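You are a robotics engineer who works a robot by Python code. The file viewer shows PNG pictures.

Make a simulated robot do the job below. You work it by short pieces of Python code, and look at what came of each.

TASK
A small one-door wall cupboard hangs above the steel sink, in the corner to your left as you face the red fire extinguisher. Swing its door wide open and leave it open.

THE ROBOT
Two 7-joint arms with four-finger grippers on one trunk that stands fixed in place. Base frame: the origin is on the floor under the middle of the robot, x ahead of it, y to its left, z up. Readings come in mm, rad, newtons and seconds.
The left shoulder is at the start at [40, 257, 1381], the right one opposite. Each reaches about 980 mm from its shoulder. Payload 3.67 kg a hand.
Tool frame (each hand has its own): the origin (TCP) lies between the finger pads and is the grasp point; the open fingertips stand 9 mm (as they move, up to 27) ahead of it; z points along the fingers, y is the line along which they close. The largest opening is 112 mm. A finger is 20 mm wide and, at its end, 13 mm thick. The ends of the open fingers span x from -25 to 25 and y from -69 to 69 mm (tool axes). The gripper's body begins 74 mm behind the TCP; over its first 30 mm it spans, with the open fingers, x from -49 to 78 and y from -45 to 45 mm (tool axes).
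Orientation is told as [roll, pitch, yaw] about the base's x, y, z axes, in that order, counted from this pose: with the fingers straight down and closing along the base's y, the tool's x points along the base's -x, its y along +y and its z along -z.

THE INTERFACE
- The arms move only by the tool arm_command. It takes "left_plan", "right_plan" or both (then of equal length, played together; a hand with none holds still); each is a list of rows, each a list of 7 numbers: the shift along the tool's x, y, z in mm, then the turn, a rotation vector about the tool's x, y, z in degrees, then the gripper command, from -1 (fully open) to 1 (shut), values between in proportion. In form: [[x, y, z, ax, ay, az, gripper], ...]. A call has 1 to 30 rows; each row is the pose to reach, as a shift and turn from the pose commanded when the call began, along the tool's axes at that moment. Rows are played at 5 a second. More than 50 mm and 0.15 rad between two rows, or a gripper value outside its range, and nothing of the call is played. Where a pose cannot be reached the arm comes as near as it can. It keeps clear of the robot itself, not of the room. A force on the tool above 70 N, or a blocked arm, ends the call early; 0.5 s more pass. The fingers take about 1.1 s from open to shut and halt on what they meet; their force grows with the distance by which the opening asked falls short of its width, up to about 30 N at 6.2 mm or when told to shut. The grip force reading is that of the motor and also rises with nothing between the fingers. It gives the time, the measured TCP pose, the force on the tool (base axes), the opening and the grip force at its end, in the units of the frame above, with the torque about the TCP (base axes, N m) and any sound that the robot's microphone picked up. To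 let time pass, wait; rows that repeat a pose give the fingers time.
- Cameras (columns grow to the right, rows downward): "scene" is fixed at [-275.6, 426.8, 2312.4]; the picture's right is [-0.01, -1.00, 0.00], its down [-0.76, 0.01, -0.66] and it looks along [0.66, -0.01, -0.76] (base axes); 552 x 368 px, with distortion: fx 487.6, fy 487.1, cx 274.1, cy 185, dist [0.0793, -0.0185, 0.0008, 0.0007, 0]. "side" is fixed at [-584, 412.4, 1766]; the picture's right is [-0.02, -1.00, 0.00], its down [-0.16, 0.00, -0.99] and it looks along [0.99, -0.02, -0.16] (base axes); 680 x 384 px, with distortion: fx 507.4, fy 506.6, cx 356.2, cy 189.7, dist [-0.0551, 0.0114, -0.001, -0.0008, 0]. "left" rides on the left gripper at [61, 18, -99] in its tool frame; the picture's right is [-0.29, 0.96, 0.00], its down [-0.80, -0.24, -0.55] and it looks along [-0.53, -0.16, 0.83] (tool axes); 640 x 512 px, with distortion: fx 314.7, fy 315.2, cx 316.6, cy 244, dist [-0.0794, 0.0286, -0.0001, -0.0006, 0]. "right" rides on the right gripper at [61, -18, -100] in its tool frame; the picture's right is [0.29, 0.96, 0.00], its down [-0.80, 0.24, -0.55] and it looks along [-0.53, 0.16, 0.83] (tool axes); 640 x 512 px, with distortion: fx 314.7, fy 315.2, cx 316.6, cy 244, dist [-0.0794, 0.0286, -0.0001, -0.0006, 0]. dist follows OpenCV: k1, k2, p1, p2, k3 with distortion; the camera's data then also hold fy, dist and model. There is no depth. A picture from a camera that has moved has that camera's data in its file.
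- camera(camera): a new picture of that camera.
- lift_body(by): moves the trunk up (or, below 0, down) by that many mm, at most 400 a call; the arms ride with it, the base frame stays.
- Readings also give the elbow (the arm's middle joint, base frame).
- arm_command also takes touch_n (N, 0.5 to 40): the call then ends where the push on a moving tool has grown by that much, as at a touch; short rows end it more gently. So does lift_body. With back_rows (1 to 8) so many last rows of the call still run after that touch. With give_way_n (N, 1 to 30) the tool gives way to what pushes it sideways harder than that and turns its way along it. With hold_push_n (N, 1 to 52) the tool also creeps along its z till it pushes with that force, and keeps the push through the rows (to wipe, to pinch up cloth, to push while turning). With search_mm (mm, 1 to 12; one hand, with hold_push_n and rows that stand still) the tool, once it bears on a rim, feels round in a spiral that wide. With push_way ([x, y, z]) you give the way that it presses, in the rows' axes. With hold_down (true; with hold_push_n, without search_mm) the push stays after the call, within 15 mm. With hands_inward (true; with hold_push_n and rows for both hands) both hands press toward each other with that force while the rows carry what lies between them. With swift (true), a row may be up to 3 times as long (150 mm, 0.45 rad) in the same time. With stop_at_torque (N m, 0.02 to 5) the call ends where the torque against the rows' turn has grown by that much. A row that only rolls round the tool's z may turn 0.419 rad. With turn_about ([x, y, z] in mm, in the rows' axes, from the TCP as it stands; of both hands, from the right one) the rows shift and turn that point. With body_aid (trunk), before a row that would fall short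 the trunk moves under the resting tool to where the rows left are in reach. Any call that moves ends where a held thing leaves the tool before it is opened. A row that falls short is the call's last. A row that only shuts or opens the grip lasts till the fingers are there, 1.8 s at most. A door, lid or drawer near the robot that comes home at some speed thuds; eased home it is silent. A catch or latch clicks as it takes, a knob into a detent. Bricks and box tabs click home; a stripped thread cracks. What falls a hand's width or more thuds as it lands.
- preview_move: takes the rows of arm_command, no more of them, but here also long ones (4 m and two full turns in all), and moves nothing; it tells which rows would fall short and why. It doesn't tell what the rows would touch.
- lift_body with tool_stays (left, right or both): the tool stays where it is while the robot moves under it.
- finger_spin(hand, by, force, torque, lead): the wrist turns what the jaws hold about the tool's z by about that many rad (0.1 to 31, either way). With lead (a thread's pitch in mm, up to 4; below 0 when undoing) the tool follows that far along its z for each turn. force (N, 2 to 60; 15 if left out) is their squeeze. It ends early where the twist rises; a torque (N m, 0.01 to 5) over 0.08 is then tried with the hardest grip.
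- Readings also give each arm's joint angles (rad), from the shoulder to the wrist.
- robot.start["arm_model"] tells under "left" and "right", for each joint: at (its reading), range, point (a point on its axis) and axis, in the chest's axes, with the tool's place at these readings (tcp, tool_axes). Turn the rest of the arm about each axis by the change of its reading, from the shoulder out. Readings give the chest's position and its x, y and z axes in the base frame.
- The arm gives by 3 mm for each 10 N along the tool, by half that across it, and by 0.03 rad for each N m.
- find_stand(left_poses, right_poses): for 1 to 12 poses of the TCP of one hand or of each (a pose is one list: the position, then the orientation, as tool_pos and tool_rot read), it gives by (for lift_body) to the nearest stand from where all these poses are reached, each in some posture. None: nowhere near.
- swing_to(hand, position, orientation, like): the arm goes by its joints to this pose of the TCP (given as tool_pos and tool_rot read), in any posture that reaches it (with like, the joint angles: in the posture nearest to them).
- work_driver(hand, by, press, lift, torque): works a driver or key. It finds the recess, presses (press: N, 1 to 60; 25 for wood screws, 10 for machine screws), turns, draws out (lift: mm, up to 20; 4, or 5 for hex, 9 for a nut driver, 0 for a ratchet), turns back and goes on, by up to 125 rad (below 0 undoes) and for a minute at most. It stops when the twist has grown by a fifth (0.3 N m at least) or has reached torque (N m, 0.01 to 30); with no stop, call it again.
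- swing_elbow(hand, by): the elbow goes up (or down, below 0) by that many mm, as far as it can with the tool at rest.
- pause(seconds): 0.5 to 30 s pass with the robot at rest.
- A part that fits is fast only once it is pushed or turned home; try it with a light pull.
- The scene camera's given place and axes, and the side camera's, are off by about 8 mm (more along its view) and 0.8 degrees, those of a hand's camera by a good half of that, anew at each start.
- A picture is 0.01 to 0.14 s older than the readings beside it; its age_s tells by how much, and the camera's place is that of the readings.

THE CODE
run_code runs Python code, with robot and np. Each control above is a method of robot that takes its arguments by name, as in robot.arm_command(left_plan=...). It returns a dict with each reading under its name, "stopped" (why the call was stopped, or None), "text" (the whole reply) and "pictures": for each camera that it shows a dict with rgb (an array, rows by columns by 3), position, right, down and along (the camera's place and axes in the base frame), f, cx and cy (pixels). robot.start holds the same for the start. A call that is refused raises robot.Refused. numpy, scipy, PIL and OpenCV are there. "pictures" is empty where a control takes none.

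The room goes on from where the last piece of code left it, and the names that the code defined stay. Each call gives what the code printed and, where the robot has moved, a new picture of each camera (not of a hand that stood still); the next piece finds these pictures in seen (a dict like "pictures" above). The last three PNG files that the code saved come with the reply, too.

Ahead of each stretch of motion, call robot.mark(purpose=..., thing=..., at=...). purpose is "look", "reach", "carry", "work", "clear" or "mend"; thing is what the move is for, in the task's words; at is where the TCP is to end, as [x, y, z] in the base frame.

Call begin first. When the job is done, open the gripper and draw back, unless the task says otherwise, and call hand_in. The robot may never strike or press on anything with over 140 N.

Request:
begin()

```text
The code runs in /workdir/runs/start0.
t: 0.0
left_tool_pos: [49.1, 579.6, 1645.7]
left_tool_rot: [-0.001, 0.002, 0.001]
left_contact_force: [0.2, -0.8, 0.2]
left_wrist_torque: [0.01, 0.06, 0.0]
left_gripper_width: 112.1
left_gripper_force: 0.1
left_joint angles: [2.641, -0.105, 1.005, 1.543, 0.393, 1.937, 1.11]
left_elbow: [193.5, 248.8, 1696.3]
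right_tool_pos: [352.2, 11.8, 1615.2]
right_tool_rot: [0.0, 0.0, -0.001]
right_contact_force: [0.5, -0.1, -0.4]
right_wrist_torque: [0.0, -0.03, -0.01]
right_gripper_width: 111.8
right_gripper_force: 0.0
right_joint angles: [2.576, 0.312, -1.604, 1.421, -0.625, 1.937, -1.862]
right_elbow: [225.1, -334.2, 1671.8]
trunk travel left (down, up): [-501.0, 12.0]
chest position: [3.3, 2.1, 1380.4]
chest axes: [[1.0, 0.0, -0.0027], [0.0, 1.0, -0.0012], [0.0027, 0.0012, 1.0]]
at 0 s; pictures: scene, right, left, side
```

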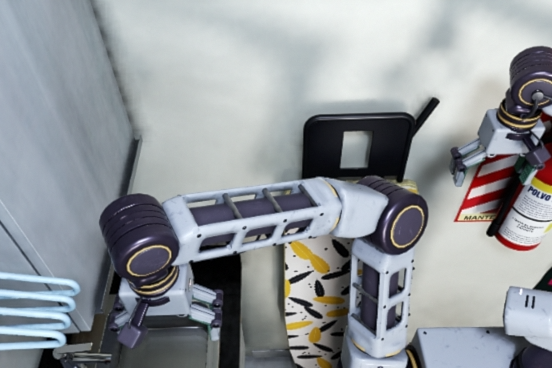

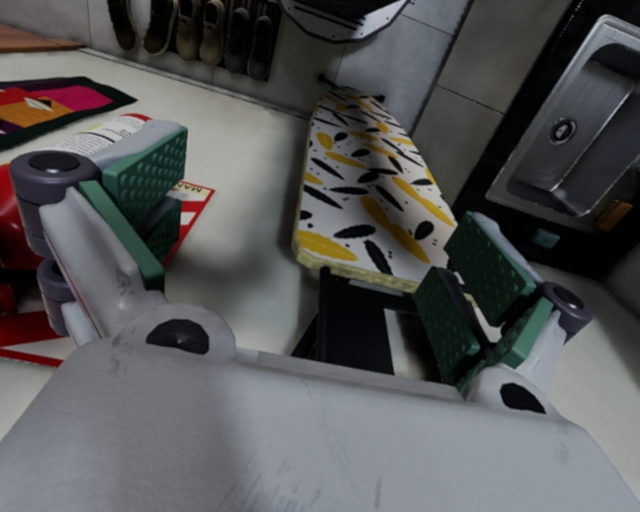

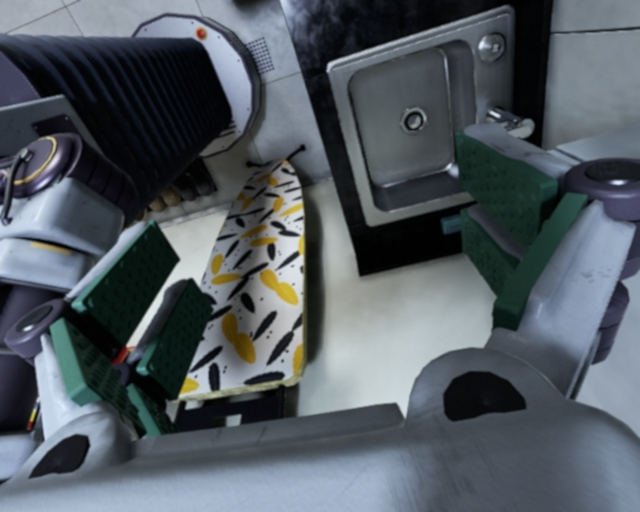

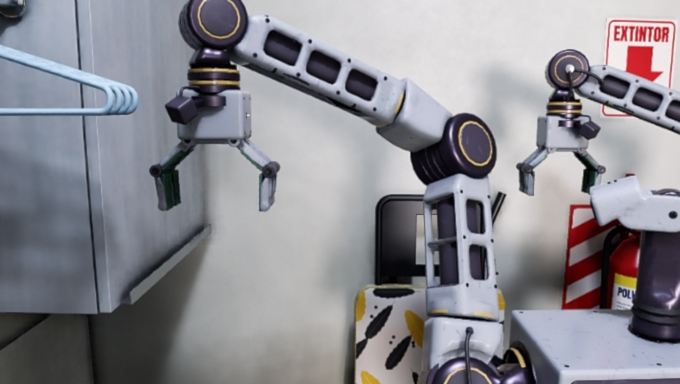

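```python
from PIL import Image
import cv2
S=robot.start
print(S.keys())
for k,v in S['pictures'].items():
    print(k,{a:b for a,b in v.items() if a!='rgb'})
print(S['arm_model'])
def up(p,name,box=None,s=3):
    im=Image.fromarray(p['rgb'])
    if box: im=im.crop(box)
    im=im.resize((im.width*s,im.height*s),Image.LANCZOS); im.save(name)
up(S['pictures']['side'],'a.png',(0,0,300,384),3)
up(S['pictures']['scene'],'b.png',(0,0,280,368),3)
```

```text
dict_keys(['stopped', 'text', 't', 'left_tool_pos', 'left_tool_rot', 'left_contact_force', 'left_wrist_torque', 'left_gripper_width', 'left_gripper_force', 'left_joint angles', 'left_elbow', 'right_tool_pos', 'right_tool_rot', 'right_contact_force', 'right_wrist_torque', 'right_gripper_width', 'right_gripper_force', 'right_joint angles', 'right_elbow', 'trunk travel left (down, up)', 'chest position', 'chest axes', 'pictures', 'arm_model'])
scene {'position': array([-275.6,  426.8, 2312.4]), 'right': array([-0.013 , -0.9999,  0.    ]), 'down': array([-0.7553,  0.0098, -0.6553]), 'along': array([ 0.6552, -0.0085, -0.7554]), 'f': 487.6, 'cx': 274.1, 'cy': 185.0, 'fy': 487.1, 'dist': array([ 0.0793, -0.0185,  0.0008,  0.0007,  0.    ]), 'model': 'radial', 'age_s': 0.105}
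right {'position': array([ 290.2,   -7.8, 1715.5]), 'right': array([-0.2896,  0.9572,  0.0011]), 'down': array([0.7975, 0.2406, 0.5534]), 'along': array([ 0.5295,  0.1611, -0.8329]), 'f': 314.7, 'cx': 316.6, 'cy': 244.0, 'fy': 315.2, 'dist': array([-0.0794,  0.0286, -0.0001, -0.0006,  0.    ]), 'model': 'radial', 'age_s': 0.028}
left {'position': array([ -15. ,  597.9, 1745.5]), 'right': array([ 0.2872,  0.9579, -0.0018]), 'down': array([ 0.7986, -0.2384,  0.5526]), 'along': array([ 0.5289, -0.1602, -0.8335]), 'f': 314.7, 'cx': 316.6, 'cy': 244.0, 'fy': 315.2, 'dist': array([-0.0794,  0.0286, -0.0001, -0.0006,  0.    ]), 'model': 'radial', 'age_s': 0.024}
side {'position': array([-584. ,  412.4, 1766. ]), 'right': array([-0.0166, -0.9999,  0.    ]), 'down': array([-0.1589,  0.0026, -0.9873]), 'along': array([ 0.9872, -0.0164, -0.1589]), 'f': 507.4, 'cx': 356.2, 'cy': 189.7, 'fy': 506.6, 'dist': array([-0.0551,  0.0114, -0.001 , -0.0008,  0.    ]), 'model': 'radial', 'age_s': 0.091}
{'left': {'at': [2.64138, -0.1042, 1.00479, 1.54305, 0.39287, 1.93662, 1.11073], 'range': [[-1.15192, 2.96706], [-0.40143, 2.56563], [-2.56563, 2.56563], [0.03491, 2.51327], [-2.86234, 2.86234], [-2.00713, 2.00713], [-3.00197, 3.00197]], 'point': [[36.3, 179.4, 1.2], [36.3, 254.8, 1.3], [86.4, 243.7, 93.5], [189.3, 245.0, 319.3], [151.8, 347.8, 393.0], [38.8, 574.8, 490.3], [39.0, 575.0, 435.3]], 'axis': [[0.0, -1.0, -0.0012], [-0.8788, -0.0006, 0.4772], [-0.4746, 0.105, -0.8739], [-0.7684, -0.5338, 0.3532], [0.416, -0.8358, -0.3581], [-0.896, -0.444, -0.0047], [-0.004, -0.0025, 1.0]], 'slides': [False, False, False, False, False, False, False], 'tcp': [39.7, 575.4, 268.8], 'tool_axes': [[-1.0, 0.0, -0.004], [0.0, 1.0, 0.0025], [0.004, 0.0025, -1.0]]}, 'right': {'at': [2.57646, 0.31276, -1.60466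, 1.42052, -0.62396, 1.93714, -1.86192], 'range': [[-1.15192, 2.96706], [-0.40143, 2.56563], [-2.56563, 2.56563], [0.03491, 2.51327], [-2.86234, 2.86234], [-2.00713, 2.00713], [-3.00197, 3.00197]], 'point': [[36.3, -182.8, 0.8], [36.3, -258.3, 0.7], [89.8, -290.8, 85.5], [220.9, -336.0, 291.3], [270.2, -236.2, 362.0], [342.6, 6.6, 460.1], [342.9, 6.7, 405.1]], 'axis': [[0.0, -1.0, -0.0012], [0.846, 0.0007, -0.5333], [0.5074, -0.3087, 0.8045], [-0.8399, 0.0315, 0.5418], [0.2664, 0.8937, 0.361], [-0.9579, 0.287, -0.0038], [0.0045, 0.0018, -1.0]], 'slides': [False, False, False, False, False, False, False], 'tcp': [343.6, 7.0, 238.6], 'tool_axes': [[-1.0, 0.0, -0.0045], [0.0, 1.0, 0.0018], [0.0045, 0.0018, -1.0]]}}
at 0 s; pictures: a.png, b.png
```

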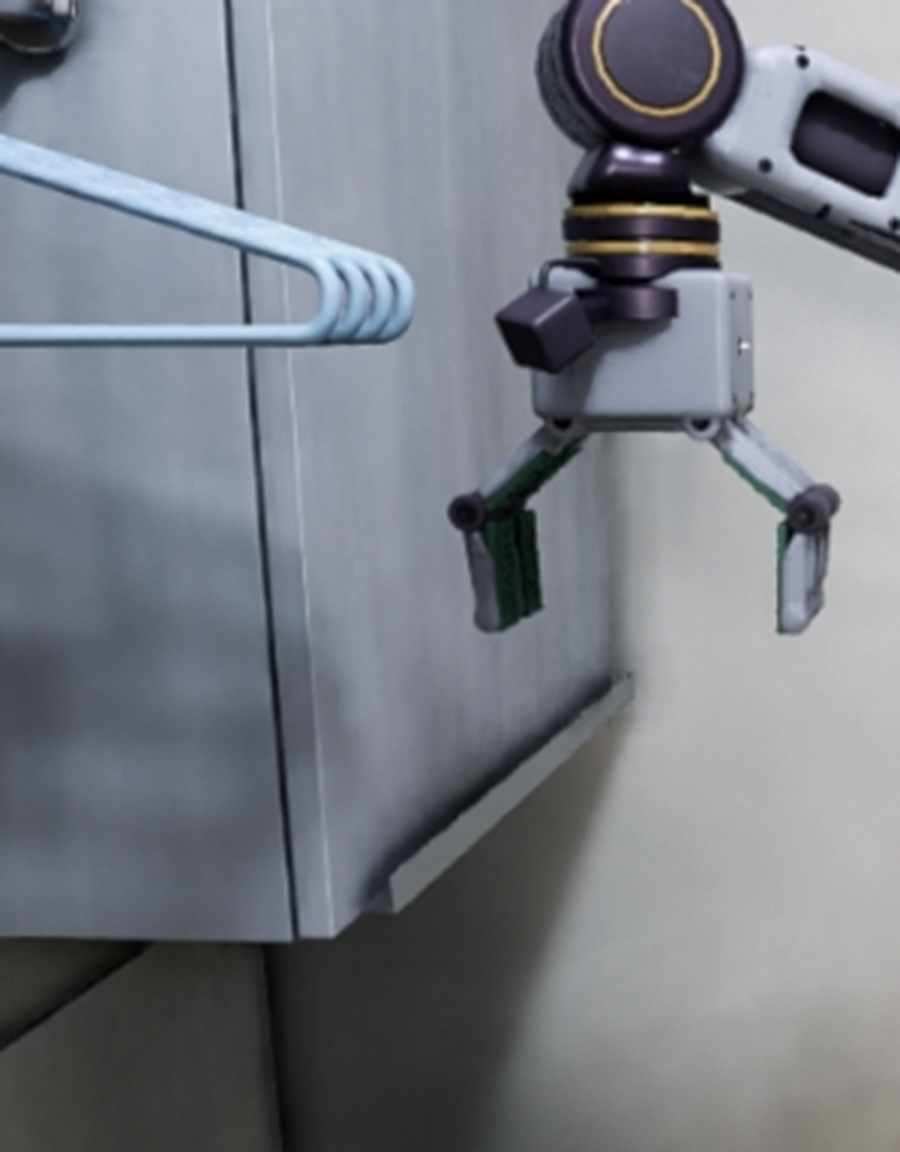

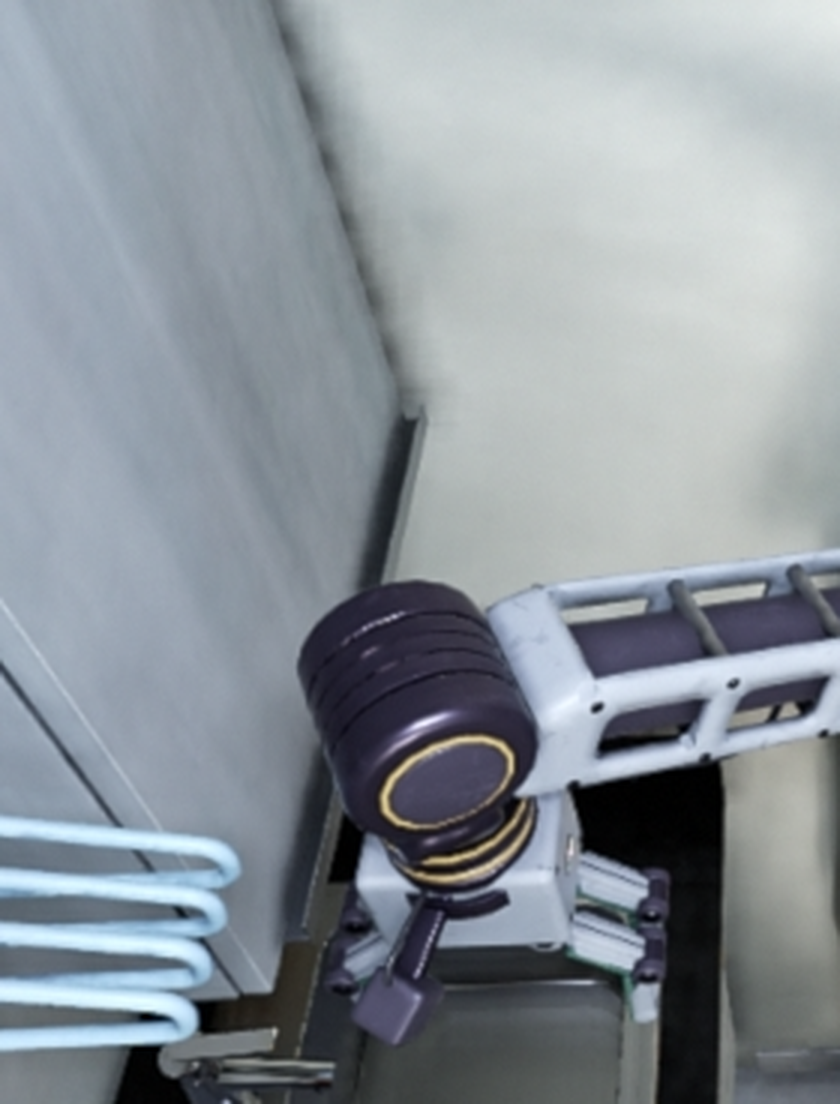

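```python
def ray(p,uv):
    K=np.array([[p['f'],0,p['cx']],[0,p.get('fy',p['f']),p['cy']],[0,0,1.]])
    n=cv2.undistortPoints(np.array([[uv]],float),K,np.array(p['dist']))[0,0]
    d=n[0]*p['right']+n[1]*p['down']+p['along']
    return np.array(p['position'],float),d/np.linalg.norm(d)
def proj(p,X):
    K=np.array([[p['f'],0,p['cx']],[0,p.get('fy',p['f']),p['cy']],[0,0,1.]])
    X=np.atleast_2d(np.array(X,float))-p['position']
    c=np.stack([X@p['right'],X@p['down'],X@p['along']],1)
    return cv2.projectPoints(c,np.zeros(3),np.zeros(3),K,np.array(p['dist']))[0][:,0]
def tri(*obs):
    A=np.zeros((3,3));b=np.zeros(3);rs=[ray(p,uv) for p,uv in obs]
    for o,d in rs:
        M=np.eye(3)-np.outer(d,d);A+=M;b+=M@o
    X=np.linalg.solve(A,b)
    return X.round(1),[round(float(np.linalg.norm(np.cross(X-o,d))),1) for o,d in rs]
def onplane(p,uv,ax,val):
    o,d=ray(p,uv);return (o+d*(val-o[ax])/d[ax]).round(1)
P0=S['pictures'];sd=P0['side'];sc=P0['scene']
f=lambda u,v:((u+.5)/3-.5,(v+.5)/3-.5)
for n,a,b in [('door near bottom front',(333,936),(273,992)),('door near bottom back',(297,938),(243,995)),('rail near low',(397,911),(306,940)),('rail near top',(392,876),(303,922)),('rail far top',(633,675),(424,405))]:
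    print(n,tri((sd,f(*a)),(sc,f(*b))))
up(sd,'a.png',(90,200,230,330),7)
up(sc,'b.png',(60,240,160,360),8)
up(sc,'c.png',(100,100,180,210),8)
```

```text
door near bottom front (array([ 110.7,  753. , 1475. ]), [4.2, 4.2])
door near bottom back (array([ 109.6,  770.3, 1474.3]), [4.1, 4.1])
rail near low (array([ 144.4,  738.8, 1474.5]), [1.5, 1.5])
rail near top (array([ 146.7,  738.6, 1492.3]), [3.5, 3.5])
rail far top (array([ 603.8,  740.5, 1490.5]), [0.9, 0.9])
at 0 s; pictures: a.png, b.png, c.png
```

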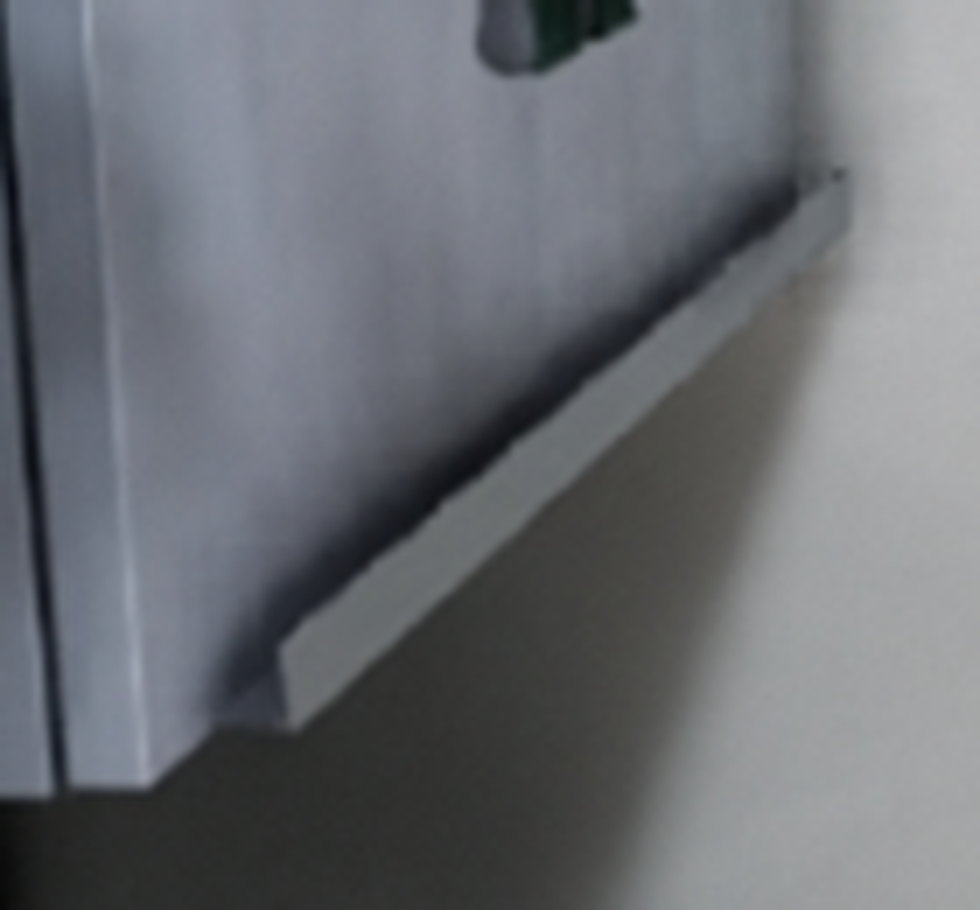

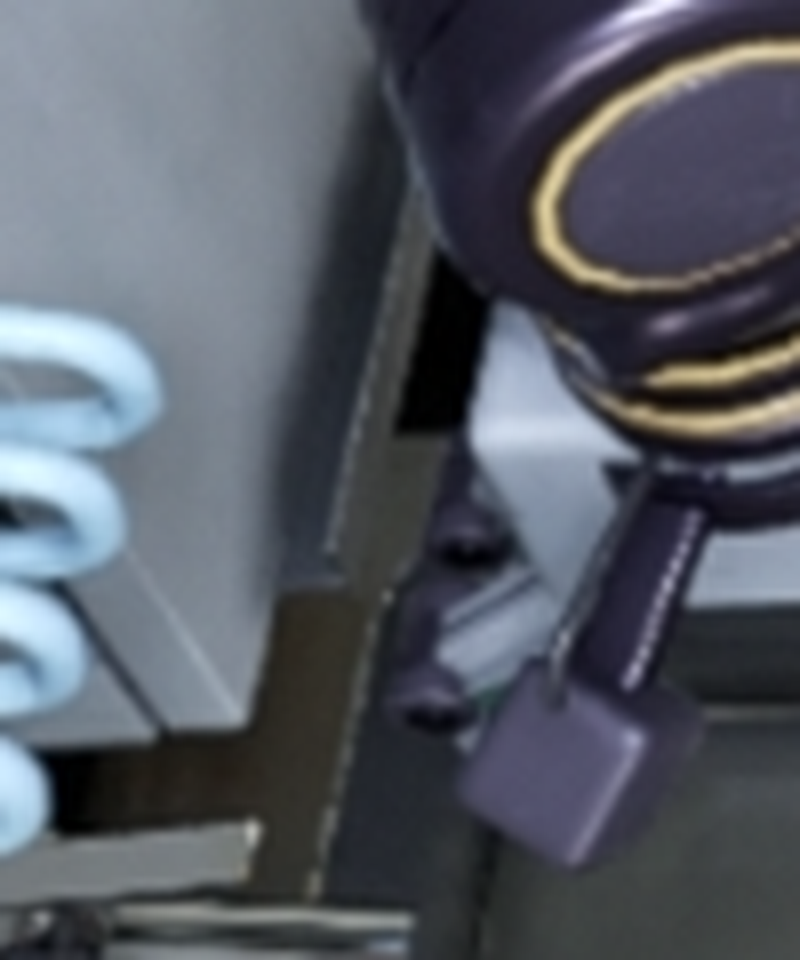

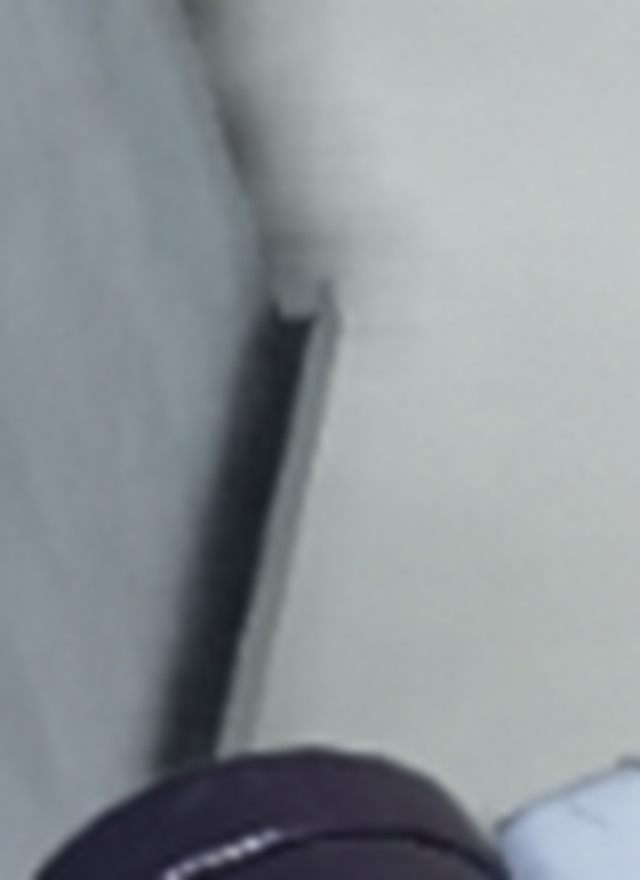

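```python
print('far edge side',[onplane(sd,uv,1,757) for uv in [(204,150),(203.5,215)]])
print('far edge scene',[onplane(sc,uv,1,757) for uv in [(92,0),(133,133)]])
for a,b in [((137,100),(80,288)),((113,100),(65,338))]:
    print('hanger',tri((sd,a),(sc,b)))
print('board top left',tri((sd,(378,200)),(sc,(306,119))))
print('board cloth left',tri((sd,(357,292)),(sc,(285,190))))
print('lever',tri((sd,(502,193)),(sc,(436,99))))
print('sign corner',tri((sd,(570,205)),(sc,(489,117))))
print('proj tcp',proj(sd,S['left_tool_pos']),proj(sc,S['left_tool_pos']),proj(sd,S['right_tool_pos']),proj(sc,S['right_tool_pos']))
up(sd,'a.png',None,2)
up(sc,'b.png',None,2)
up(P0['left'],'c.png',None,2)
```

```text
far edge side [array([ 632.4,  757. , 1667.6]), array([ 601.9,  757. , 1514.7])]
far edge scene [array([ 601.6,  757. , 1836.3]), array([ 602.4,  757. , 1497.6])]
hanger (array([  26.3,  660.7, 1776.1]), [1.9, 1.9])
hanger (array([ -35.8,  661.4, 1775.2]), [1.7, 1.7])
board top left (array([ 586. ,  341.5, 1553. ]), [0.3, 0.3])
board cloth left (array([ 550.1,  389.6, 1339.9]), [2.0, 2.0])
lever (array([ 645. ,   29.5, 1558.9]), [0.7, 0.7])
sign corner (array([ 603.2, -108.6, 1534. ]), [16.1, 16.1])
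proj tcp [[216.12963337 204.30191448]] [[166.06747804 317.85750701]] [[558.84843137 189.13457124]] [[487.94735931 173.85434766]]
at 0 s; pictures: a.png, b.png, c.png
```

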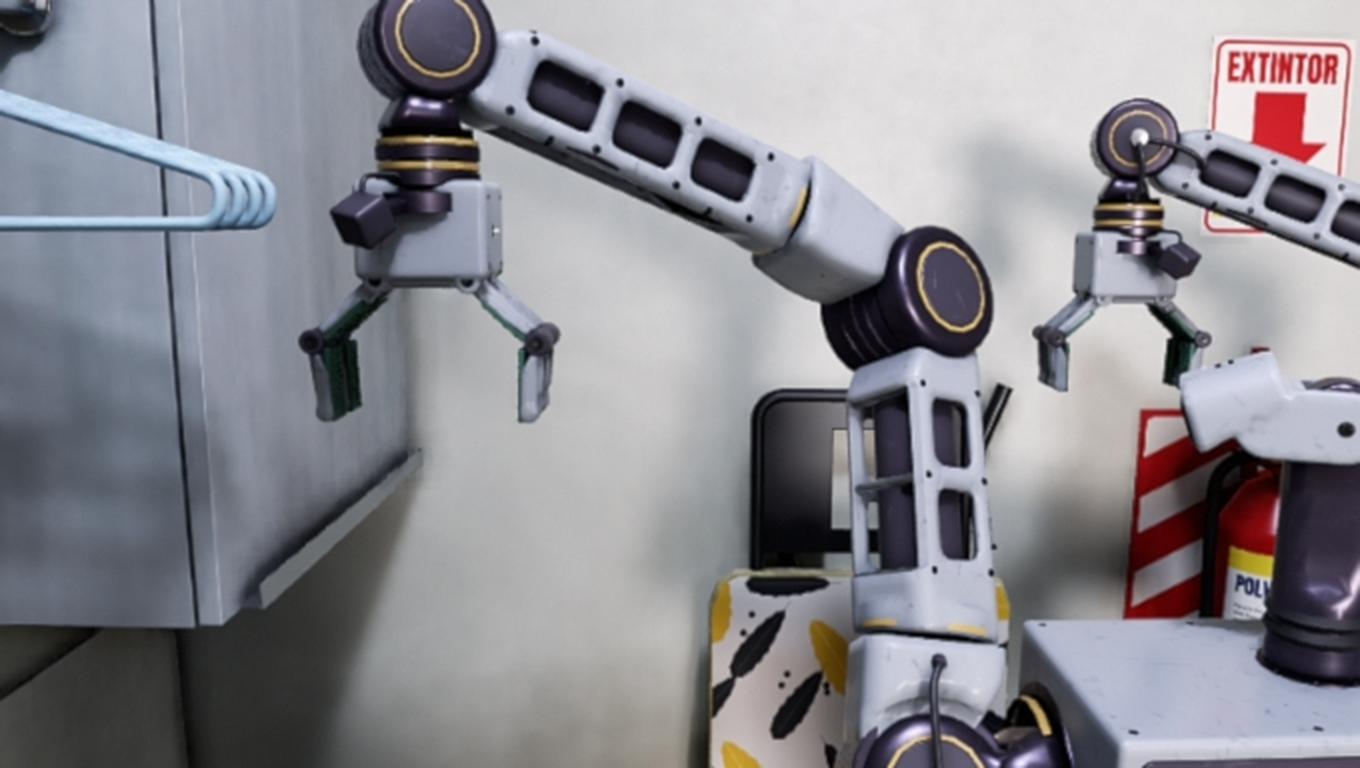

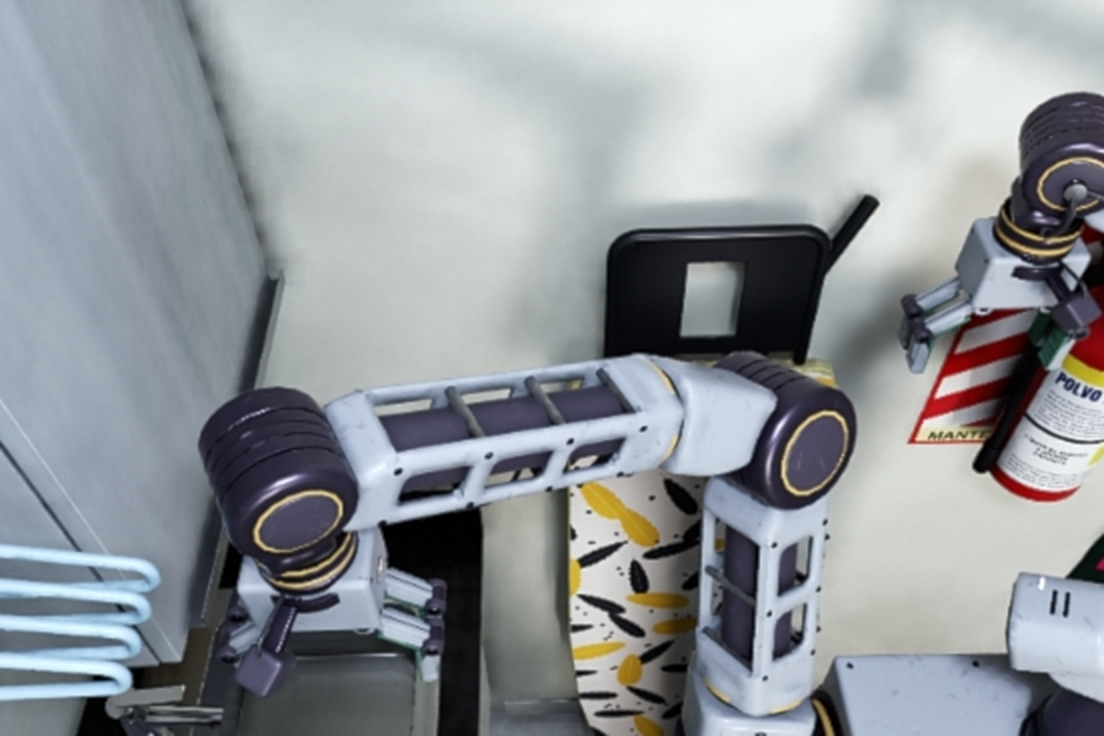

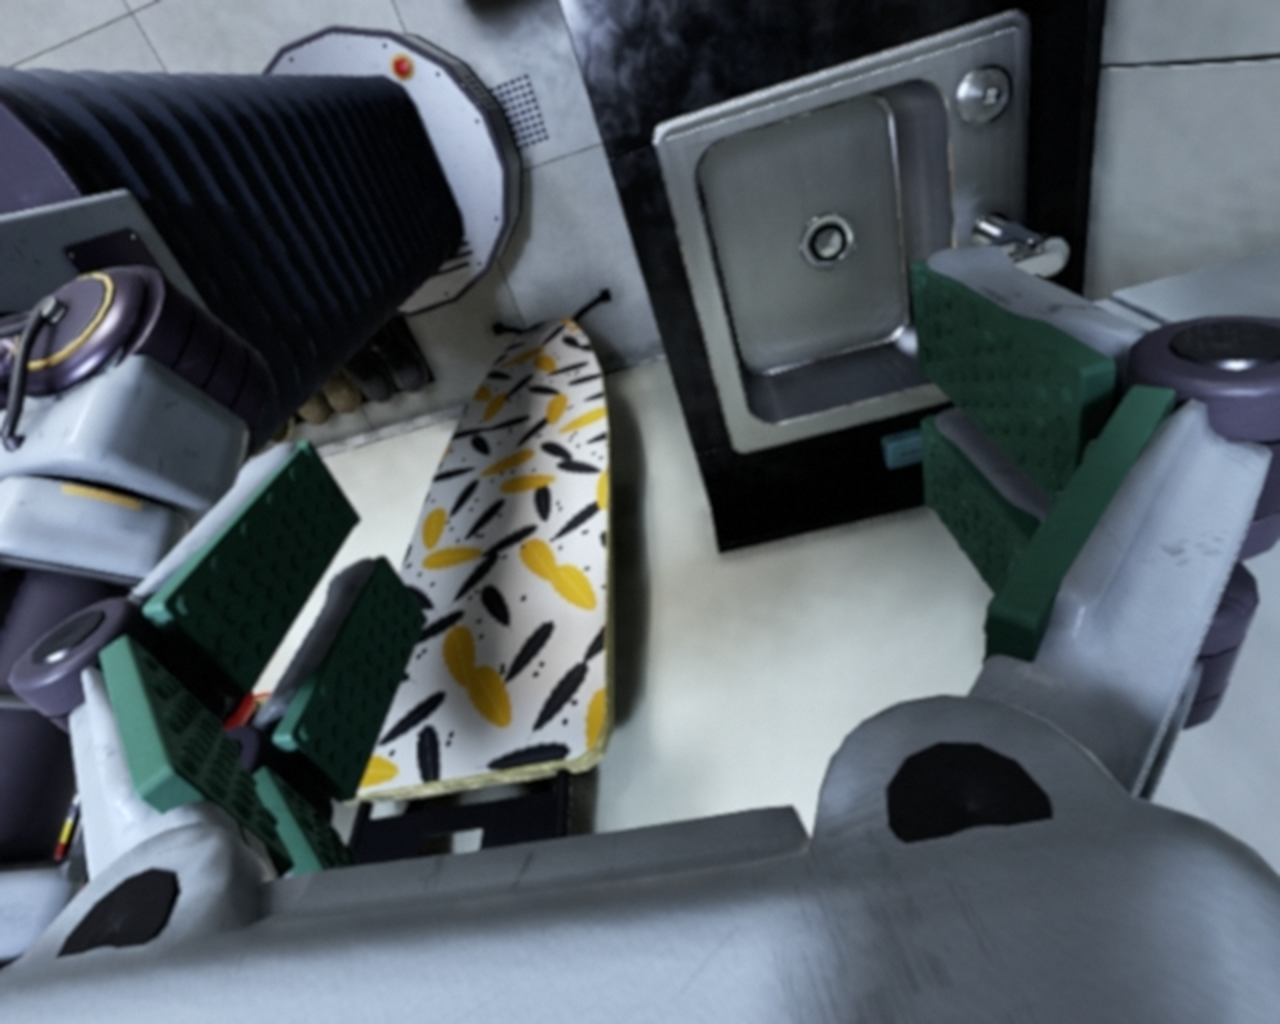

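```python
from scipy.spatial.transform import Rotation as Rot
from scipy.optimize import least_squares
AM=S['arm_model']['left']
q0=np.array(AM['at']);rng=np.array(AM['range']);PT=np.array(AM['point']);AX=np.array(AM['axis']);AX/=np.linalg.norm(AX,axis=1)[:,None]
C0=np.array(S['chest position']);CA=np.array(S['chest axes']).T
R00=np.diag([-1.,1,-1])
def rot2R(r): return Rot.from_euler('xyz',r).as_matrix()@R00
def R2rot(R): return Rot.from_matrix(R@R00.T).as_euler('xyz')
def fk(q,dz=0):
    R=np.eye(3);t=np.zeros(3);pts=[]
    for i in range(7):
        pts.append(R@PT[i]+t)
        Ri=Rot.from_rotvec(AX[i]*(q[i]-q0[i])).as_matrix()
        t=t+R@(PT[i]-Ri@PT[i]);R=R@Ri
    p=R@np.array(AM['tcp'])+t;Rt=R@np.array(AM['tool_axes']).T
    c=C0+[0,0,dz]
    return CA@p+c,CA@Rt,np.array(pts)@CA.T+c
print(fk(q0)[0],fk(q0)[2].round())
def ik(p,R,qi,dz,w=3):
    def res(q):
        a,b,_=fk(q,dz)
        return np.r_[a-p,300*Rot.from_matrix(b@R.T).as_rotvec(),w*(q-qi),0.6*((q-rng.mean(1))/(np.ptp(rng,axis=1)/2))**3]
    s=least_squares(res,np.clip(qi,rng[:,0]+.021,rng[:,1]-.021),bounds=(rng[:,0]+.02,rng[:,1]-.02))
    return s.x,np.linalg.norm(s.fun[:6])
H=np.array([112.,765,1483])
def doorpose(th,r,sg,d=38):
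    Rz=Rot.from_euler('z',-th,degrees=True).as_matrix()
    z=np.array([0,1.,0]);y=np.array([0,0,sg*1.]);R=np.c_[np.cross(y,z),y,z]
    return H+Rz@np.array([r,-d,0]),Rz@R
from scipy.spatial.transform import Slerp
np.set_printoptions(suppress=True,precision=2,linewidth=160)
for dz in(-250,-400):
  for r in (300,400):
    for sg in (1,-1):
        p0,R0,_=fk(q0,dz);p1,R1=doorpose(0,r,sg,120);q=q0.copy();sl=Slerp([0,1],Rot.from_matrix([R0,R1]));em=0
        for s in np.linspace(0,1,16)[1:]:
            q,e=ik(p0+(p1-p0)*s,sl(s).as_matrix(),q,dz);em=max(em,e)
        print('dz',dz,'r',r,'sg',sg,'transit err',round(em,1))
        for th in range(0,111,10):
            q,e=ik(*doorpose(th,r,sg),q,dz)
            if th in(0,30,60,90,110):print('  ',th,q,round(e,1),fk(q,dz)[2][3].round())
```

```text
[  43.72576  577.82256 1648.40233] [[  40.  182. 1381.]
 [  40.  257. 1381.]
 [  90.  246. 1473.]
 [ 193.  247. 1699.]
 [ 156.  350. 1773.]
 [  43.  577. 1870.]
 [  43.  578. 1815.]]
dz -250 r 300 sg 1 transit err 0.0
   0 [ 1.69 -0.15  0.79  1.61  1.4   0.79  1.55] 0.0 [ 386.  228. 1195.]
   30 [ 1.68 -0.38  0.58  2.11  1.98  1.21  0.81] 0.0 [ 368.  142. 1194.]
   60 [ 2.06 -0.36  0.5   2.29  2.01  1.94  0.38] 0.0 [ 321.  147. 1315.]
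   90 [ 2.95 -0.38  0.98  2.02  1.5   1.99 -0.04] 71.9 [  87.  151. 1465.]
   110 [ 2.95 -0.38  0.94  2.03  1.47  1.99 -0.06] 190.2 [  86.  150. 1465.]
dz -250 r 300 sg -1 transit err 118.9
   0 [ 2.65 -0.35  1.96  1.6   2.29 -0.49  2.98] 0.1 [ 210.  164. 1426.]
   30 [ 2.95 -0.38  2.07  1.8   2.84 -0.03  2.22] 133.0 [ 120.  152. 1459.]
   60 [ 2.37 -0.38  0.77  2.34  1.92  1.93  2.98] 101.6 [ 256.  147. 1388.]
   90 [ 2.95 -0.38  0.98  2.07  1.48  1.99  2.98] 77.0 [  87.  151. 1465.]
   110 [ 2.95 -0.38  0.94  2.06  1.43  1.99  2.98] 191.5 [  86.  150. 1465.]
dz -250 r 400 sg 1 transit err 0.0
   0 [ 1.7  -0.08  0.79  1.29  1.2   0.85  1.89] 0.0 [ 386.  251. 1200.]
   30 [ 1.51 -0.38  0.45  2.    1.92  1.21  1.11] 0.0 [ 372.  139. 1139.]
   60 [ 1.77 -0.38  0.22  2.34  2.07  1.99  0.69] 4.7 [ 356.  132. 1226.]
   90 [ 2.95 -0.38  0.97  2.    1.49  1.99 -0.02] 162.2 [  87.  151. 1465.]
   110 [ 2.95 -0.38  0.85  2.03  1.41  1.99 -0.08] 238.5 [  84.  149. 1464.]
dz -250 r 400 sg -1 transit err 107.5
   0 [ 2.56 -0.2   2.09  1.29  2.3  -0.7   2.98] 0.0 [ 246.  214. 1415.]
   30 [ 2.95 -0.38  2.39  1.62  2.19 -0.48  2.92] 115.4 [ 128.  146. 1455.]
   60 [ 2.95 -0.38  2.45  1.    2.84 -1.21  2.14] 349.0 [ 129.  145. 1454.]
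   90 [ 2.95 -0.01  2.55  0.05  2.84 -1.99  1.46] 482.6 [ 134.  270. 1471.]
   110 [ 2.95  0.22  2.55  0.05  2.84 -1.99  1.03] 602.9 [ 131.  351. 1459.]
dz -400 r 300 sg 1 transit err 0.0
   0 [ 2.08 -0.05  0.82  1.11  1.08  0.89  1.72] 0.0 [ 337.  264. 1172.]
   30 [ 2.11 -0.38  0.72  1.65  1.7   1.13  0.94] 0.0 [ 314.  146. 1174.]
   60 [ 2.37 -0.38  0.6   1.81  1.92  1.78  0.59] 0.0 [ 253.  143. 1238.]
   90 [ 2.95 -0.38  0.96  1.65  1.73  1.99  0.4 ] 51.6 [  86.  151. 1315.]
   110 [ 2.95 -0.38  0.93  1.74  1.86  1.99  0.43] 185.5 [  86.  150. 1315.]
dz -400 r 300 sg -1 transit err 106.7
   0 [ 2.76 -0.16  2.    1.11  2.49 -0.75  2.54] 0.0 [ 184.  230. 1302.]
   30 [ 2.95 -0.38  2.07  1.34  2.84 -0.56  2.18] 100.8 [ 120.  152. 1309.]
   60 [ 2.95 -0.38  2.12  1.09  2.84 -0.82  2.15] 313.6 [ 121.  152. 1308.]
   90 [ 2.95  0.1   2.55  0.05  2.84 -1.88  1.4 ] 412.8 [ 133.  311. 1317.]
   110 [ 2.95  0.25  2.55  0.05  2.84 -1.99  1.  ] 527.7 [ 131.  361. 1306.]
dz -400 r 400 sg 1 transit err 0.0
   0 [2.13 0.11 0.79 0.65 0.96 1.03 2.06] 0.0 [ 322.  317. 1184.]
   30 [ 1.97 -0.38  0.62  1.54  1.67  1.15  1.19] 0.1 [ 337.  143. 1134.]
   60 [ 2.13 -0.38  0.34  1.85  2.04  1.89  0.82] 0.0 [ 304.  136. 1182.]
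   90 [ 2.95 -0.38  0.92  1.5   1.81  1.99  0.58] 113.7 [  85.  150. 1315.]
   110 [ 2.95 -0.38  0.84  1.64  1.99  1.99  0.62] 213.5 [  83.  148. 1314.]
dz -400 r 400 sg -1 transit err 90.1
   0 [ 2.52  0.02  1.94  0.65  2.68 -0.95  2.47] 0.0 [ 254.  296. 1259.]
   30 [ 2.95 -0.38  2.22  1.23  2.84 -0.69  2.2 ] 66.5 [ 124.  150. 1307.]
   60 [ 2.95 -0.05  2.55  0.05  2.84 -1.78  1.71] 231.2 [ 134.  257. 1321.]
   90 [ 2.95 -0.08  2.55  0.05  2.84 -1.94  1.56] 417.9 [ 134.  245. 1321.]
   110 [ 2.95  0.06  2.55  0.05  2.84 -1.99  1.22] 562.2 [ 133.  298. 1319.]
at 0 s; pictures: none, as the robot has not moved
```

```python
rs=np.random.default_rng(0)
def ik0(p,R,qi,dz):
    q=qi.copy()
    for it in range(60):
        a,b,J=fkJ(q,dz)
        e=np.r_[(p-a)/300,Rot.from_matrix(R@b.T).as_rotvec()]
        if np.linalg.norm(e)<1e-4:break
        free=np.ones(7,bool)
        for k in range(3):
            Jf=J*free
            dq=Jf.T@np.linalg.solve(Jf@Jf.T+1e-3*np.eye(6),e)
            bad=((q+dq>rng[:,1]-.02)&(dq>0)&(q>rng[:,1]-.025))|((q+dq<rng[:,0]+.02)&(dq<0)&(q<rng[:,0]+.025))
            if not bad.any():break
            free&=~bad
        dq*=min(1,.3/max(np.abs(dq).max(),1e-9))
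        q=np.clip(q+dq,rng[:,0]+.02,rng[:,1]-.02)
    return q,np.linalg.norm(e)*300
def rod(a,t):
    K=np.array([[0,-a[2],a[1]],[a[2],0,-a[0]],[-a[1],a[0],0]]);return np.eye(3)+np.sin(t)*K+(1-np.cos(t))*K@K
TC=np.array(AM['tcp']);TA=np.array(AM['tool_axes']).T
def fkJ(q,dz):
    R=CA.copy();t=C0+[0,0,dz];pts=[];axs=[]
    for i in range(7):
        pts.append(R@PT[i]+t);axs.append(R@AX[i])
        Ri=rod(AX[i],q[i]-q0[i]);t=t+R@(PT[i]-Ri@PT[i]);R=R@Ri
    p=R@TC+t;pts=np.array(pts);axs=np.array(axs)
    return p,R@TA,np.r_[np.cross(axs,p-pts).T/300,axs.T]
def marg(q): return np.minimum(q-rng[:,0],rng[:,1]-q).min()
import time;t0=time.time()
out=[]
for dz in(-100,-200,-300,-400):
  for r in (200,280,360):
    for sg in (1,-1):
        best=None
        for k in range(25):
            q,e=ik0(*doorpose(105,r,sg),rs.uniform(rng[:,0],rng[:,1]),dz)
            if e>.5:continue
            path=[q];ok=True
            for th in range(100,-1,-5):
                q,e=ik0(*doorpose(th,r,sg),q,dz)
                if e>.5 or np.abs(q-path[-1]).max()>.5: ok=False;break
                path.append(q)
            if ok:
                m=min(marg(x) for x in path)
                out.append((dz,r,sg,m,path[::-1]))
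                if best is None or m>best[0]:best=(m,path[::-1])
        if best:
            print(dz,r,sg,'margin',round(best[0],2))
            for i in(0,9,21):print('    ',best[1][i],fk(best[1][i],dz)[2][3].round())
        else: print(dz,r,sg,None)
print(time.time()-t0)
```

```text
-100 200 1 None
-100 200 -1 None
-100 280 1 None
-100 280 -1 None
-100 360 1 None
-100 360 -1 None
-200 200 1 margin 0.1
     [ 1.22  1.66 -0.44  1.95  0.09 -1.91 -0.76] [  32.  608. 1215.]
     [ 1.87  2.11 -0.61  2.34  1.11 -1.48 -0.88] [-126.  568. 1158.]
     [ 2.32  2.05 -0.51  1.73  2.24 -1.81 -1.59] [ -88.  576. 1101.]
-200 200 -1 margin 0.02
     [ 0.6   2.44 -0.32  1.95 -2.33  1.59 -0.11] [ -83.  490. 1416.]
     [ 1.5   2.54 -0.48  2.34 -1.82  1.06 -0.73] [-240.  467. 1230.]
     [ 1.88  2.54 -0.6   1.73 -0.44  1.5  -1.98] [-234.  472. 1121.]
-200 280 1 margin 0.09
     [ 0.31  2.03  0.12  1.77 -2.67  1.81  2.82] [  22.  570. 1343.]
     [ 1.49  2.07 -0.36  2.39 -2.07  1.52  2.51] [-114.  572. 1224.]
     [ 2.29  2.09 -0.38  1.88 -0.81  1.77  1.72] [-103.  568. 1097.]
-200 280 -1 margin 0.09
     [ 0.32  2.11  0.05  1.77 -2.59  1.77 -0.26] [  13.  558. 1364.]
     [ 1.45  2.13 -0.34  2.39 -2.04  1.46 -0.61] [-132.  561. 1233.]
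     [ 2.26  2.12 -0.38  1.88 -0.79  1.75 -1.44] [-112.  564. 1095.]
-200 360 1 margin 0.02
     [ 1.71  1.23 -0.99  1.55 -0.19 -1.83 -0.75] [ 179.  579. 1219.]
     [ 1.81  1.5  -0.67  2.38  0.7  -1.94 -0.72] [  76.  606. 1216.]
     [ 2.41  1.71 -0.19  1.99  2.23 -1.99 -0.99] [ -13.  606. 1170.]
-200 360 -1 margin 0.04
     [-0.    2.46 -0.01  1.55 -2.25  1.55 -0.01] [  73.  478. 1454.]
     [ 0.98  2.32 -0.04  2.38 -1.98  1.36 -0.3 ] [-141.  515. 1341.]
     [ 2.2   2.09 -0.19  1.99 -0.71  1.74 -1.24] [-116.  565. 1108.]
-300 200 1 margin 0.03
     [ 0.46  2.06  0.21  1.7  -2.65  1.79  2.55] [  -9.  563. 1250.]
     [ 1.16  1.63  0.31  2.06 -2.27  1.84  2.03] [  24.  607. 1121.]
     [ 1.38  1.72  0.61  1.47 -1.17  1.98  1.67] [ -23.  602. 1120.]
-300 200 -1 margin 0.18
     [ 0.5   2.29  0.01  1.7  -2.42  1.67 -0.42] [ -44.  522. 1299.]
     [ 1.34  2.09 -0.09  2.06 -1.94  1.49 -0.91] [-119.  564. 1152.]
     [ 1.68  1.91  0.11  1.48 -0.98  1.82 -1.56] [ -83.  587. 1100.]
-300 280 1 margin 0.08
     [ 0.21  2.49 -0.01  1.52  0.92 -1.53 -0.25] [  12.  471. 1361.]
     [ 1.06  2.28  0.02  2.11  1.28 -1.36 -0.65] [-145.  522. 1223.]
     [ 1.68  1.96  0.17  1.63  2.26 -1.77 -1.39] [-102.  580. 1098.]
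-300 280 -1 margin 0.1
     [ 0.21  2.46  0.01  1.52 -2.25  1.55 -0.26] [  13.  477. 1356.]
     [ 1.05  2.24  0.04  2.11 -1.88  1.39 -0.66] [-136.  531. 1218.]
     [ 1.67  1.94  0.2   1.63 -0.91  1.79 -1.37] [ -95.  583. 1100.]
-300 360 1 margin 0.12
     [-0.09  2.44  0.22  1.29  0.85 -1.55 -0.27] [  94.  477. 1352.]
     [ 0.69  2.15  0.38  2.1   1.14 -1.55 -0.53] [ -65.  545. 1256.]
     [ 1.25  1.83  0.81  1.74  2.17 -1.88 -1.1 ] [ -59.  591. 1137.]
-300 360 -1 margin 0.02
     [-0.25  2.21  0.66  1.29  0.49 -1.7   2.69] [ 120.  528. 1293.]
     [ 0.21  1.88  0.96  2.1   0.92 -1.8   2.46] [  30.  583. 1216.]
     [ 0.67  1.77  1.49  1.74  2.08 -1.99  2.12] [ -20.  596. 1161.]
-400 200 1 margin 0.03
     [ 0.05  2.1   0.78  1.37  0.38 -1.75 -0.83] [  52.  548. 1181.]
     [ 0.35  1.88  1.08  1.74  0.95 -1.76 -1.13] [   7.  583. 1114.]
     [ 0.53  1.94  1.42  1.12  1.87 -1.98 -1.55] [ -36.  573. 1119.]
-400 200 -1 margin 0.02
     [ 0.03  2.09  0.81  1.37 -2.78  1.76 -0.84] [  56.  550. 1178.]
     [ 0.32  1.88  1.12  1.74 -2.21  1.77 -1.14] [  11.  583. 1113.]
     [ 0.5   1.94  1.46  1.12 -1.28  1.98 -1.55] [ -33.  573. 1120.]
-400 280 1 margin 0.14
     [ 0.01  2.41  0.4   1.17 -2.39  1.58  2.58] [  66.  484. 1251.]
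     [ 0.57  2.11  0.64  1.78 -2.    1.59  2.28] [ -45.  549. 1160.]
     [ 0.83  1.99  1.05  1.3  -1.06  1.87  1.75] [ -74.  567. 1106.]
-400 280 -1 margin 0.04
     [-0.13  2.25  0.76  1.17 -2.66  1.67 -0.7 ] [  95.  516. 1214.]
     [ 0.25  1.98  1.07  1.78 -2.17  1.75 -0.95] [  14.  568. 1145.]
     [ 0.52  1.95  1.49  1.3  -1.21  1.97 -1.34] [ -38.  571. 1122.]
-400 360 1 margin 0.07
     [-0.28  2.5   0.54  0.88  0.76 -1.5  -0.56] [ 148.  455. 1253.]
     [ 0.32  2.18  0.82  1.77  1.1  -1.63 -0.72] [  -9.  532. 1197.]
     [ 0.69  2.02  1.31  1.41  2.07 -1.89 -1.18] [ -68.  561. 1125.]
-400 360 -1 margin 0.04
     [-0.37  2.41  0.81  0.88  0.54 -1.56  2.5 ] [ 161.  474. 1232.]
     [ 0.09  2.09  1.12  1.77  0.97 -1.75  2.35] [  36.  547. 1182.]
     [ 0.44  2.01  1.64  1.41  1.96 -1.97  2.  ] [ -39.  562. 1140.]
11.941260576248169
at 0 s; pictures: none, as the robot has not moved
```

```python
def rows_from(p0,R0,poses,g):
    gs=g if hasattr(g,'__len__') else [g]*len(poses)
    return [[*map(float,R0.T@(p-p0)),*map(float,Rot.from_matrix(R0.T@R).as_rotvec(degrees=True)),float(gg)] for (p,R),gg in zip(poses,gs)]
def dpose(th,r,sg=1,back=0,psi=0,al=0):
    Rz=Rot.from_euler('z',-th,degrees=True).as_matrix()
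    z=np.array([0,1.,0]);y=np.array([0,0,sg*1.]);R=np.c_[np.cross(y,z),y,z]
    R=Rot.from_euler('x',al,degrees=True).as_matrix()@Rot.from_euler('z',psi,degrees=True).as_matrix()@R
    return H+Rz@(np.array([r,-38,0])-back*R[:,2]),Rz@R
pS=np.array(S['left_tool_pos']);RS=rot2R(S['left_tool_rot'])
def prev(dz,r,psi,al,sg=1):
    ps=[dpose(0,r,sg,80,psi,al)]+[dpose(t,r,sg,0,psi,al) for t in range(0,111,10)]
    ps=[(p-[0,0,dz],R) for p,R in ps]
    return robot.preview_move(left_plan=rows_from(pS,RS,ps,-1))
for a in [(-300,300,0,0),(-300,200,0,0),(-300,250,30,0),(-400,250,30,10)]:
    o=prev(*a);print(a,o['text'],'\n')
print(o.keys())
```

```text
(-300, 300, 0, 0) left hand would fall short: row 9, 10, 11, 12, 13 (row 9: the arm would meet the robot's body; short by 30.0 mm and 0.122 rad; another posture of the arm reaches the last pose; with body_aid the robot looks for a place from which the rows are in reach) 

(-300, 200, 0, 0) left hand would fall short: row 11, 12, 13 (row 11: joint 1, 6 at its end (1 is at the shoulder); short by 25.0 mm and 0.14 rad; another posture of the arm reaches the last pose; with body_aid the robot looks for a place from which the rows are in reach) 

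(-300, 250, 30, 0) left hand would fall short: row 13 (row 13: joint 1, 6 at its end (1 is at the shoulder); short by 34.0 mm and 0.157 rad; another posture of the arm reaches the last pose; with body_aid the robot looks for a place from which the rows are in reach) 

(-400, 250, 30, 10) left hand would fall short: row 6, 13 (row 6: the arm would meet the robot's body; short by 19.0 mm and 0.07 rad; another posture of the arm reaches the last pose; with body_aid the robot looks for a place from which the rows are in reach) 

dict_keys(['stopped', 'text', 'left hand would fall short', 'pictures'])
at 0 s; pictures: scene, side
```

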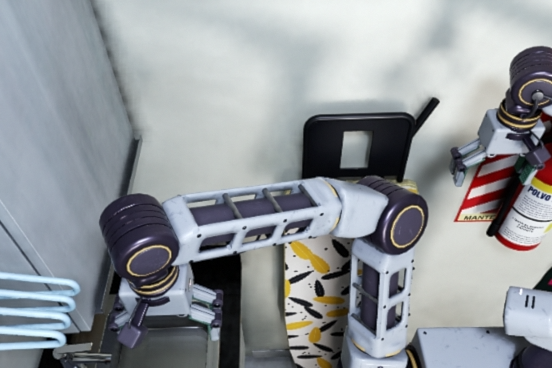

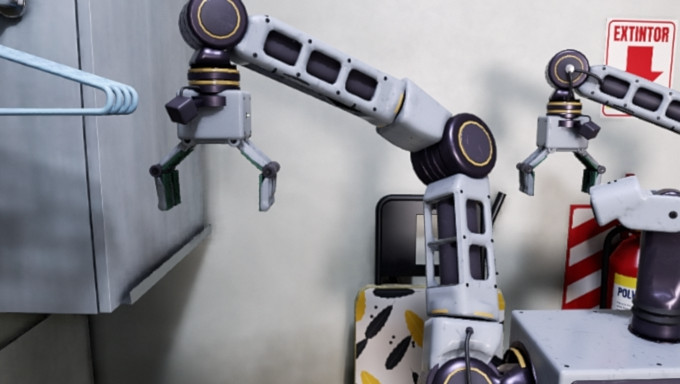

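```python
def prev(dz,r,psi,al,mode='A',right=None):
    ths=list(range(0,111,5))
    ps=[dpose(0,r,1,80,psi,al)]+[dpose(t,r,1,0,psi,al) for t in ths]
    ps=[(p-[0,0,dz],R) for p,R in ps]
    if mode=='X': ps=[dpose(0,r,1,80,psi,al)]+ps
    kw=dict(left_plan=rows_from(pS,RS,ps,0.1))
    if right is not None: kw['right_plan']=[[*right,0,0,0,-1]]*len(ps)
    t=robot.preview_move(**kw)['text']
    import re
    m=re.search(r'row ([\d, ]+)\(row \d+: ([^;]*);([^;]*)',t)
    if not m: return t[:80]
    off=len(ps)-len(ths)+1
    return [ (int(x)-off)*5 for x in m.group(1).replace(' ','').split(',')],m.group(2),m.group(3)
t0=time.time()
for dz in(-350,-400):
  for r,psi in((220,15),(220,25),(250,20),(250,28)):
    for mode in 'AX':
        print(dz,r,psi,mode,prev(dz,r,psi,0,mode),round(time.time()-t0))
```

```text
-350 220 15 A ([95, 100, 105, 110], 'joint 1, 6 at its end (1 is at the shoulder)', ' short by 9.0 mm and 0.035 rad') 1
-350 220 15 X ([95, 100, 105, 110], 'joint 1, 6 at its end (1 is at the shoulder)', ' short by 9.0 mm and 0.035 rad') 1
-350 220 25 A ([100, 105, 110], 'joint 1, 6 at its end (1 is at the shoulder)', ' short by 4.0 mm and 0.017 rad') 2
-350 220 25 X ([100, 105, 110], 'joint 1, 6 at its end (1 is at the shoulder)', ' short by 4.0 mm and 0.017 rad') 3
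-350 250 20 A ([100, 105, 110], 'joint 1, 6 at its end (1 is at the shoulder)', ' short by 19.0 mm and 0.07 rad') 4
-350 250 20 X ([100, 105, 110], 'joint 1, 6 at its end (1 is at the shoulder)', ' short by 18.0 mm and 0.07 rad') 4
-350 250 28 A ([105, 110], 'joint 1, 6 at its end (1 is at the shoulder)', ' short by 20.0 mm and 0.07 rad') 5
-350 250 28 X ([105, 110], 'joint 1, 6 at its end (1 is at the shoulder)', ' short by 20.0 mm and 0.07 rad') 6
-400 220 15 A ([95, 100, 105, 110], 'joint 1, 6 at its end (1 is at the shoulder)', ' short by 11.0 mm and 0.052 rad') 6
-400 220 15 X ([95, 100, 105, 110], 'joint 1, 6 at its end (1 is at the shoulder)', ' short by 11.0 mm and 0.052 rad') 7
-400 220 25 A ([100, 105, 110], 'joint 1, 6 at its end (1 is at the shoulder)', ' short by 7.0 mm and 0.035 rad') 7
-400 220 25 X ([100, 105, 110], 'joint 1, 6 at its end (1 is at the shoulder)', ' short by 7.0 mm and 0.035 rad') 8
-400 250 20 A ([100, 105, 110], 'joint 1, 6 at its end (1 is at the shoulder)', ' short by 22.0 mm and 0.087 rad') 9
-400 250 20 X ([100, 105, 110], 'joint 1, 6 at its end (1 is at the shoulder)', ' short by 22.0 mm and 0.087 rad') 9
-400 250 28 A ([40, 105, 110], "the arm would meet the robot's body", ' short by 11.0 mm and 0.035 rad') 10
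-400 250 28 X ([105, 110], 'joint 1, 6 at its end (1 is at the shoulder)', ' short by 23.0 mm and 0.087 rad') 11
at 0 s; pictures: scene, side
```

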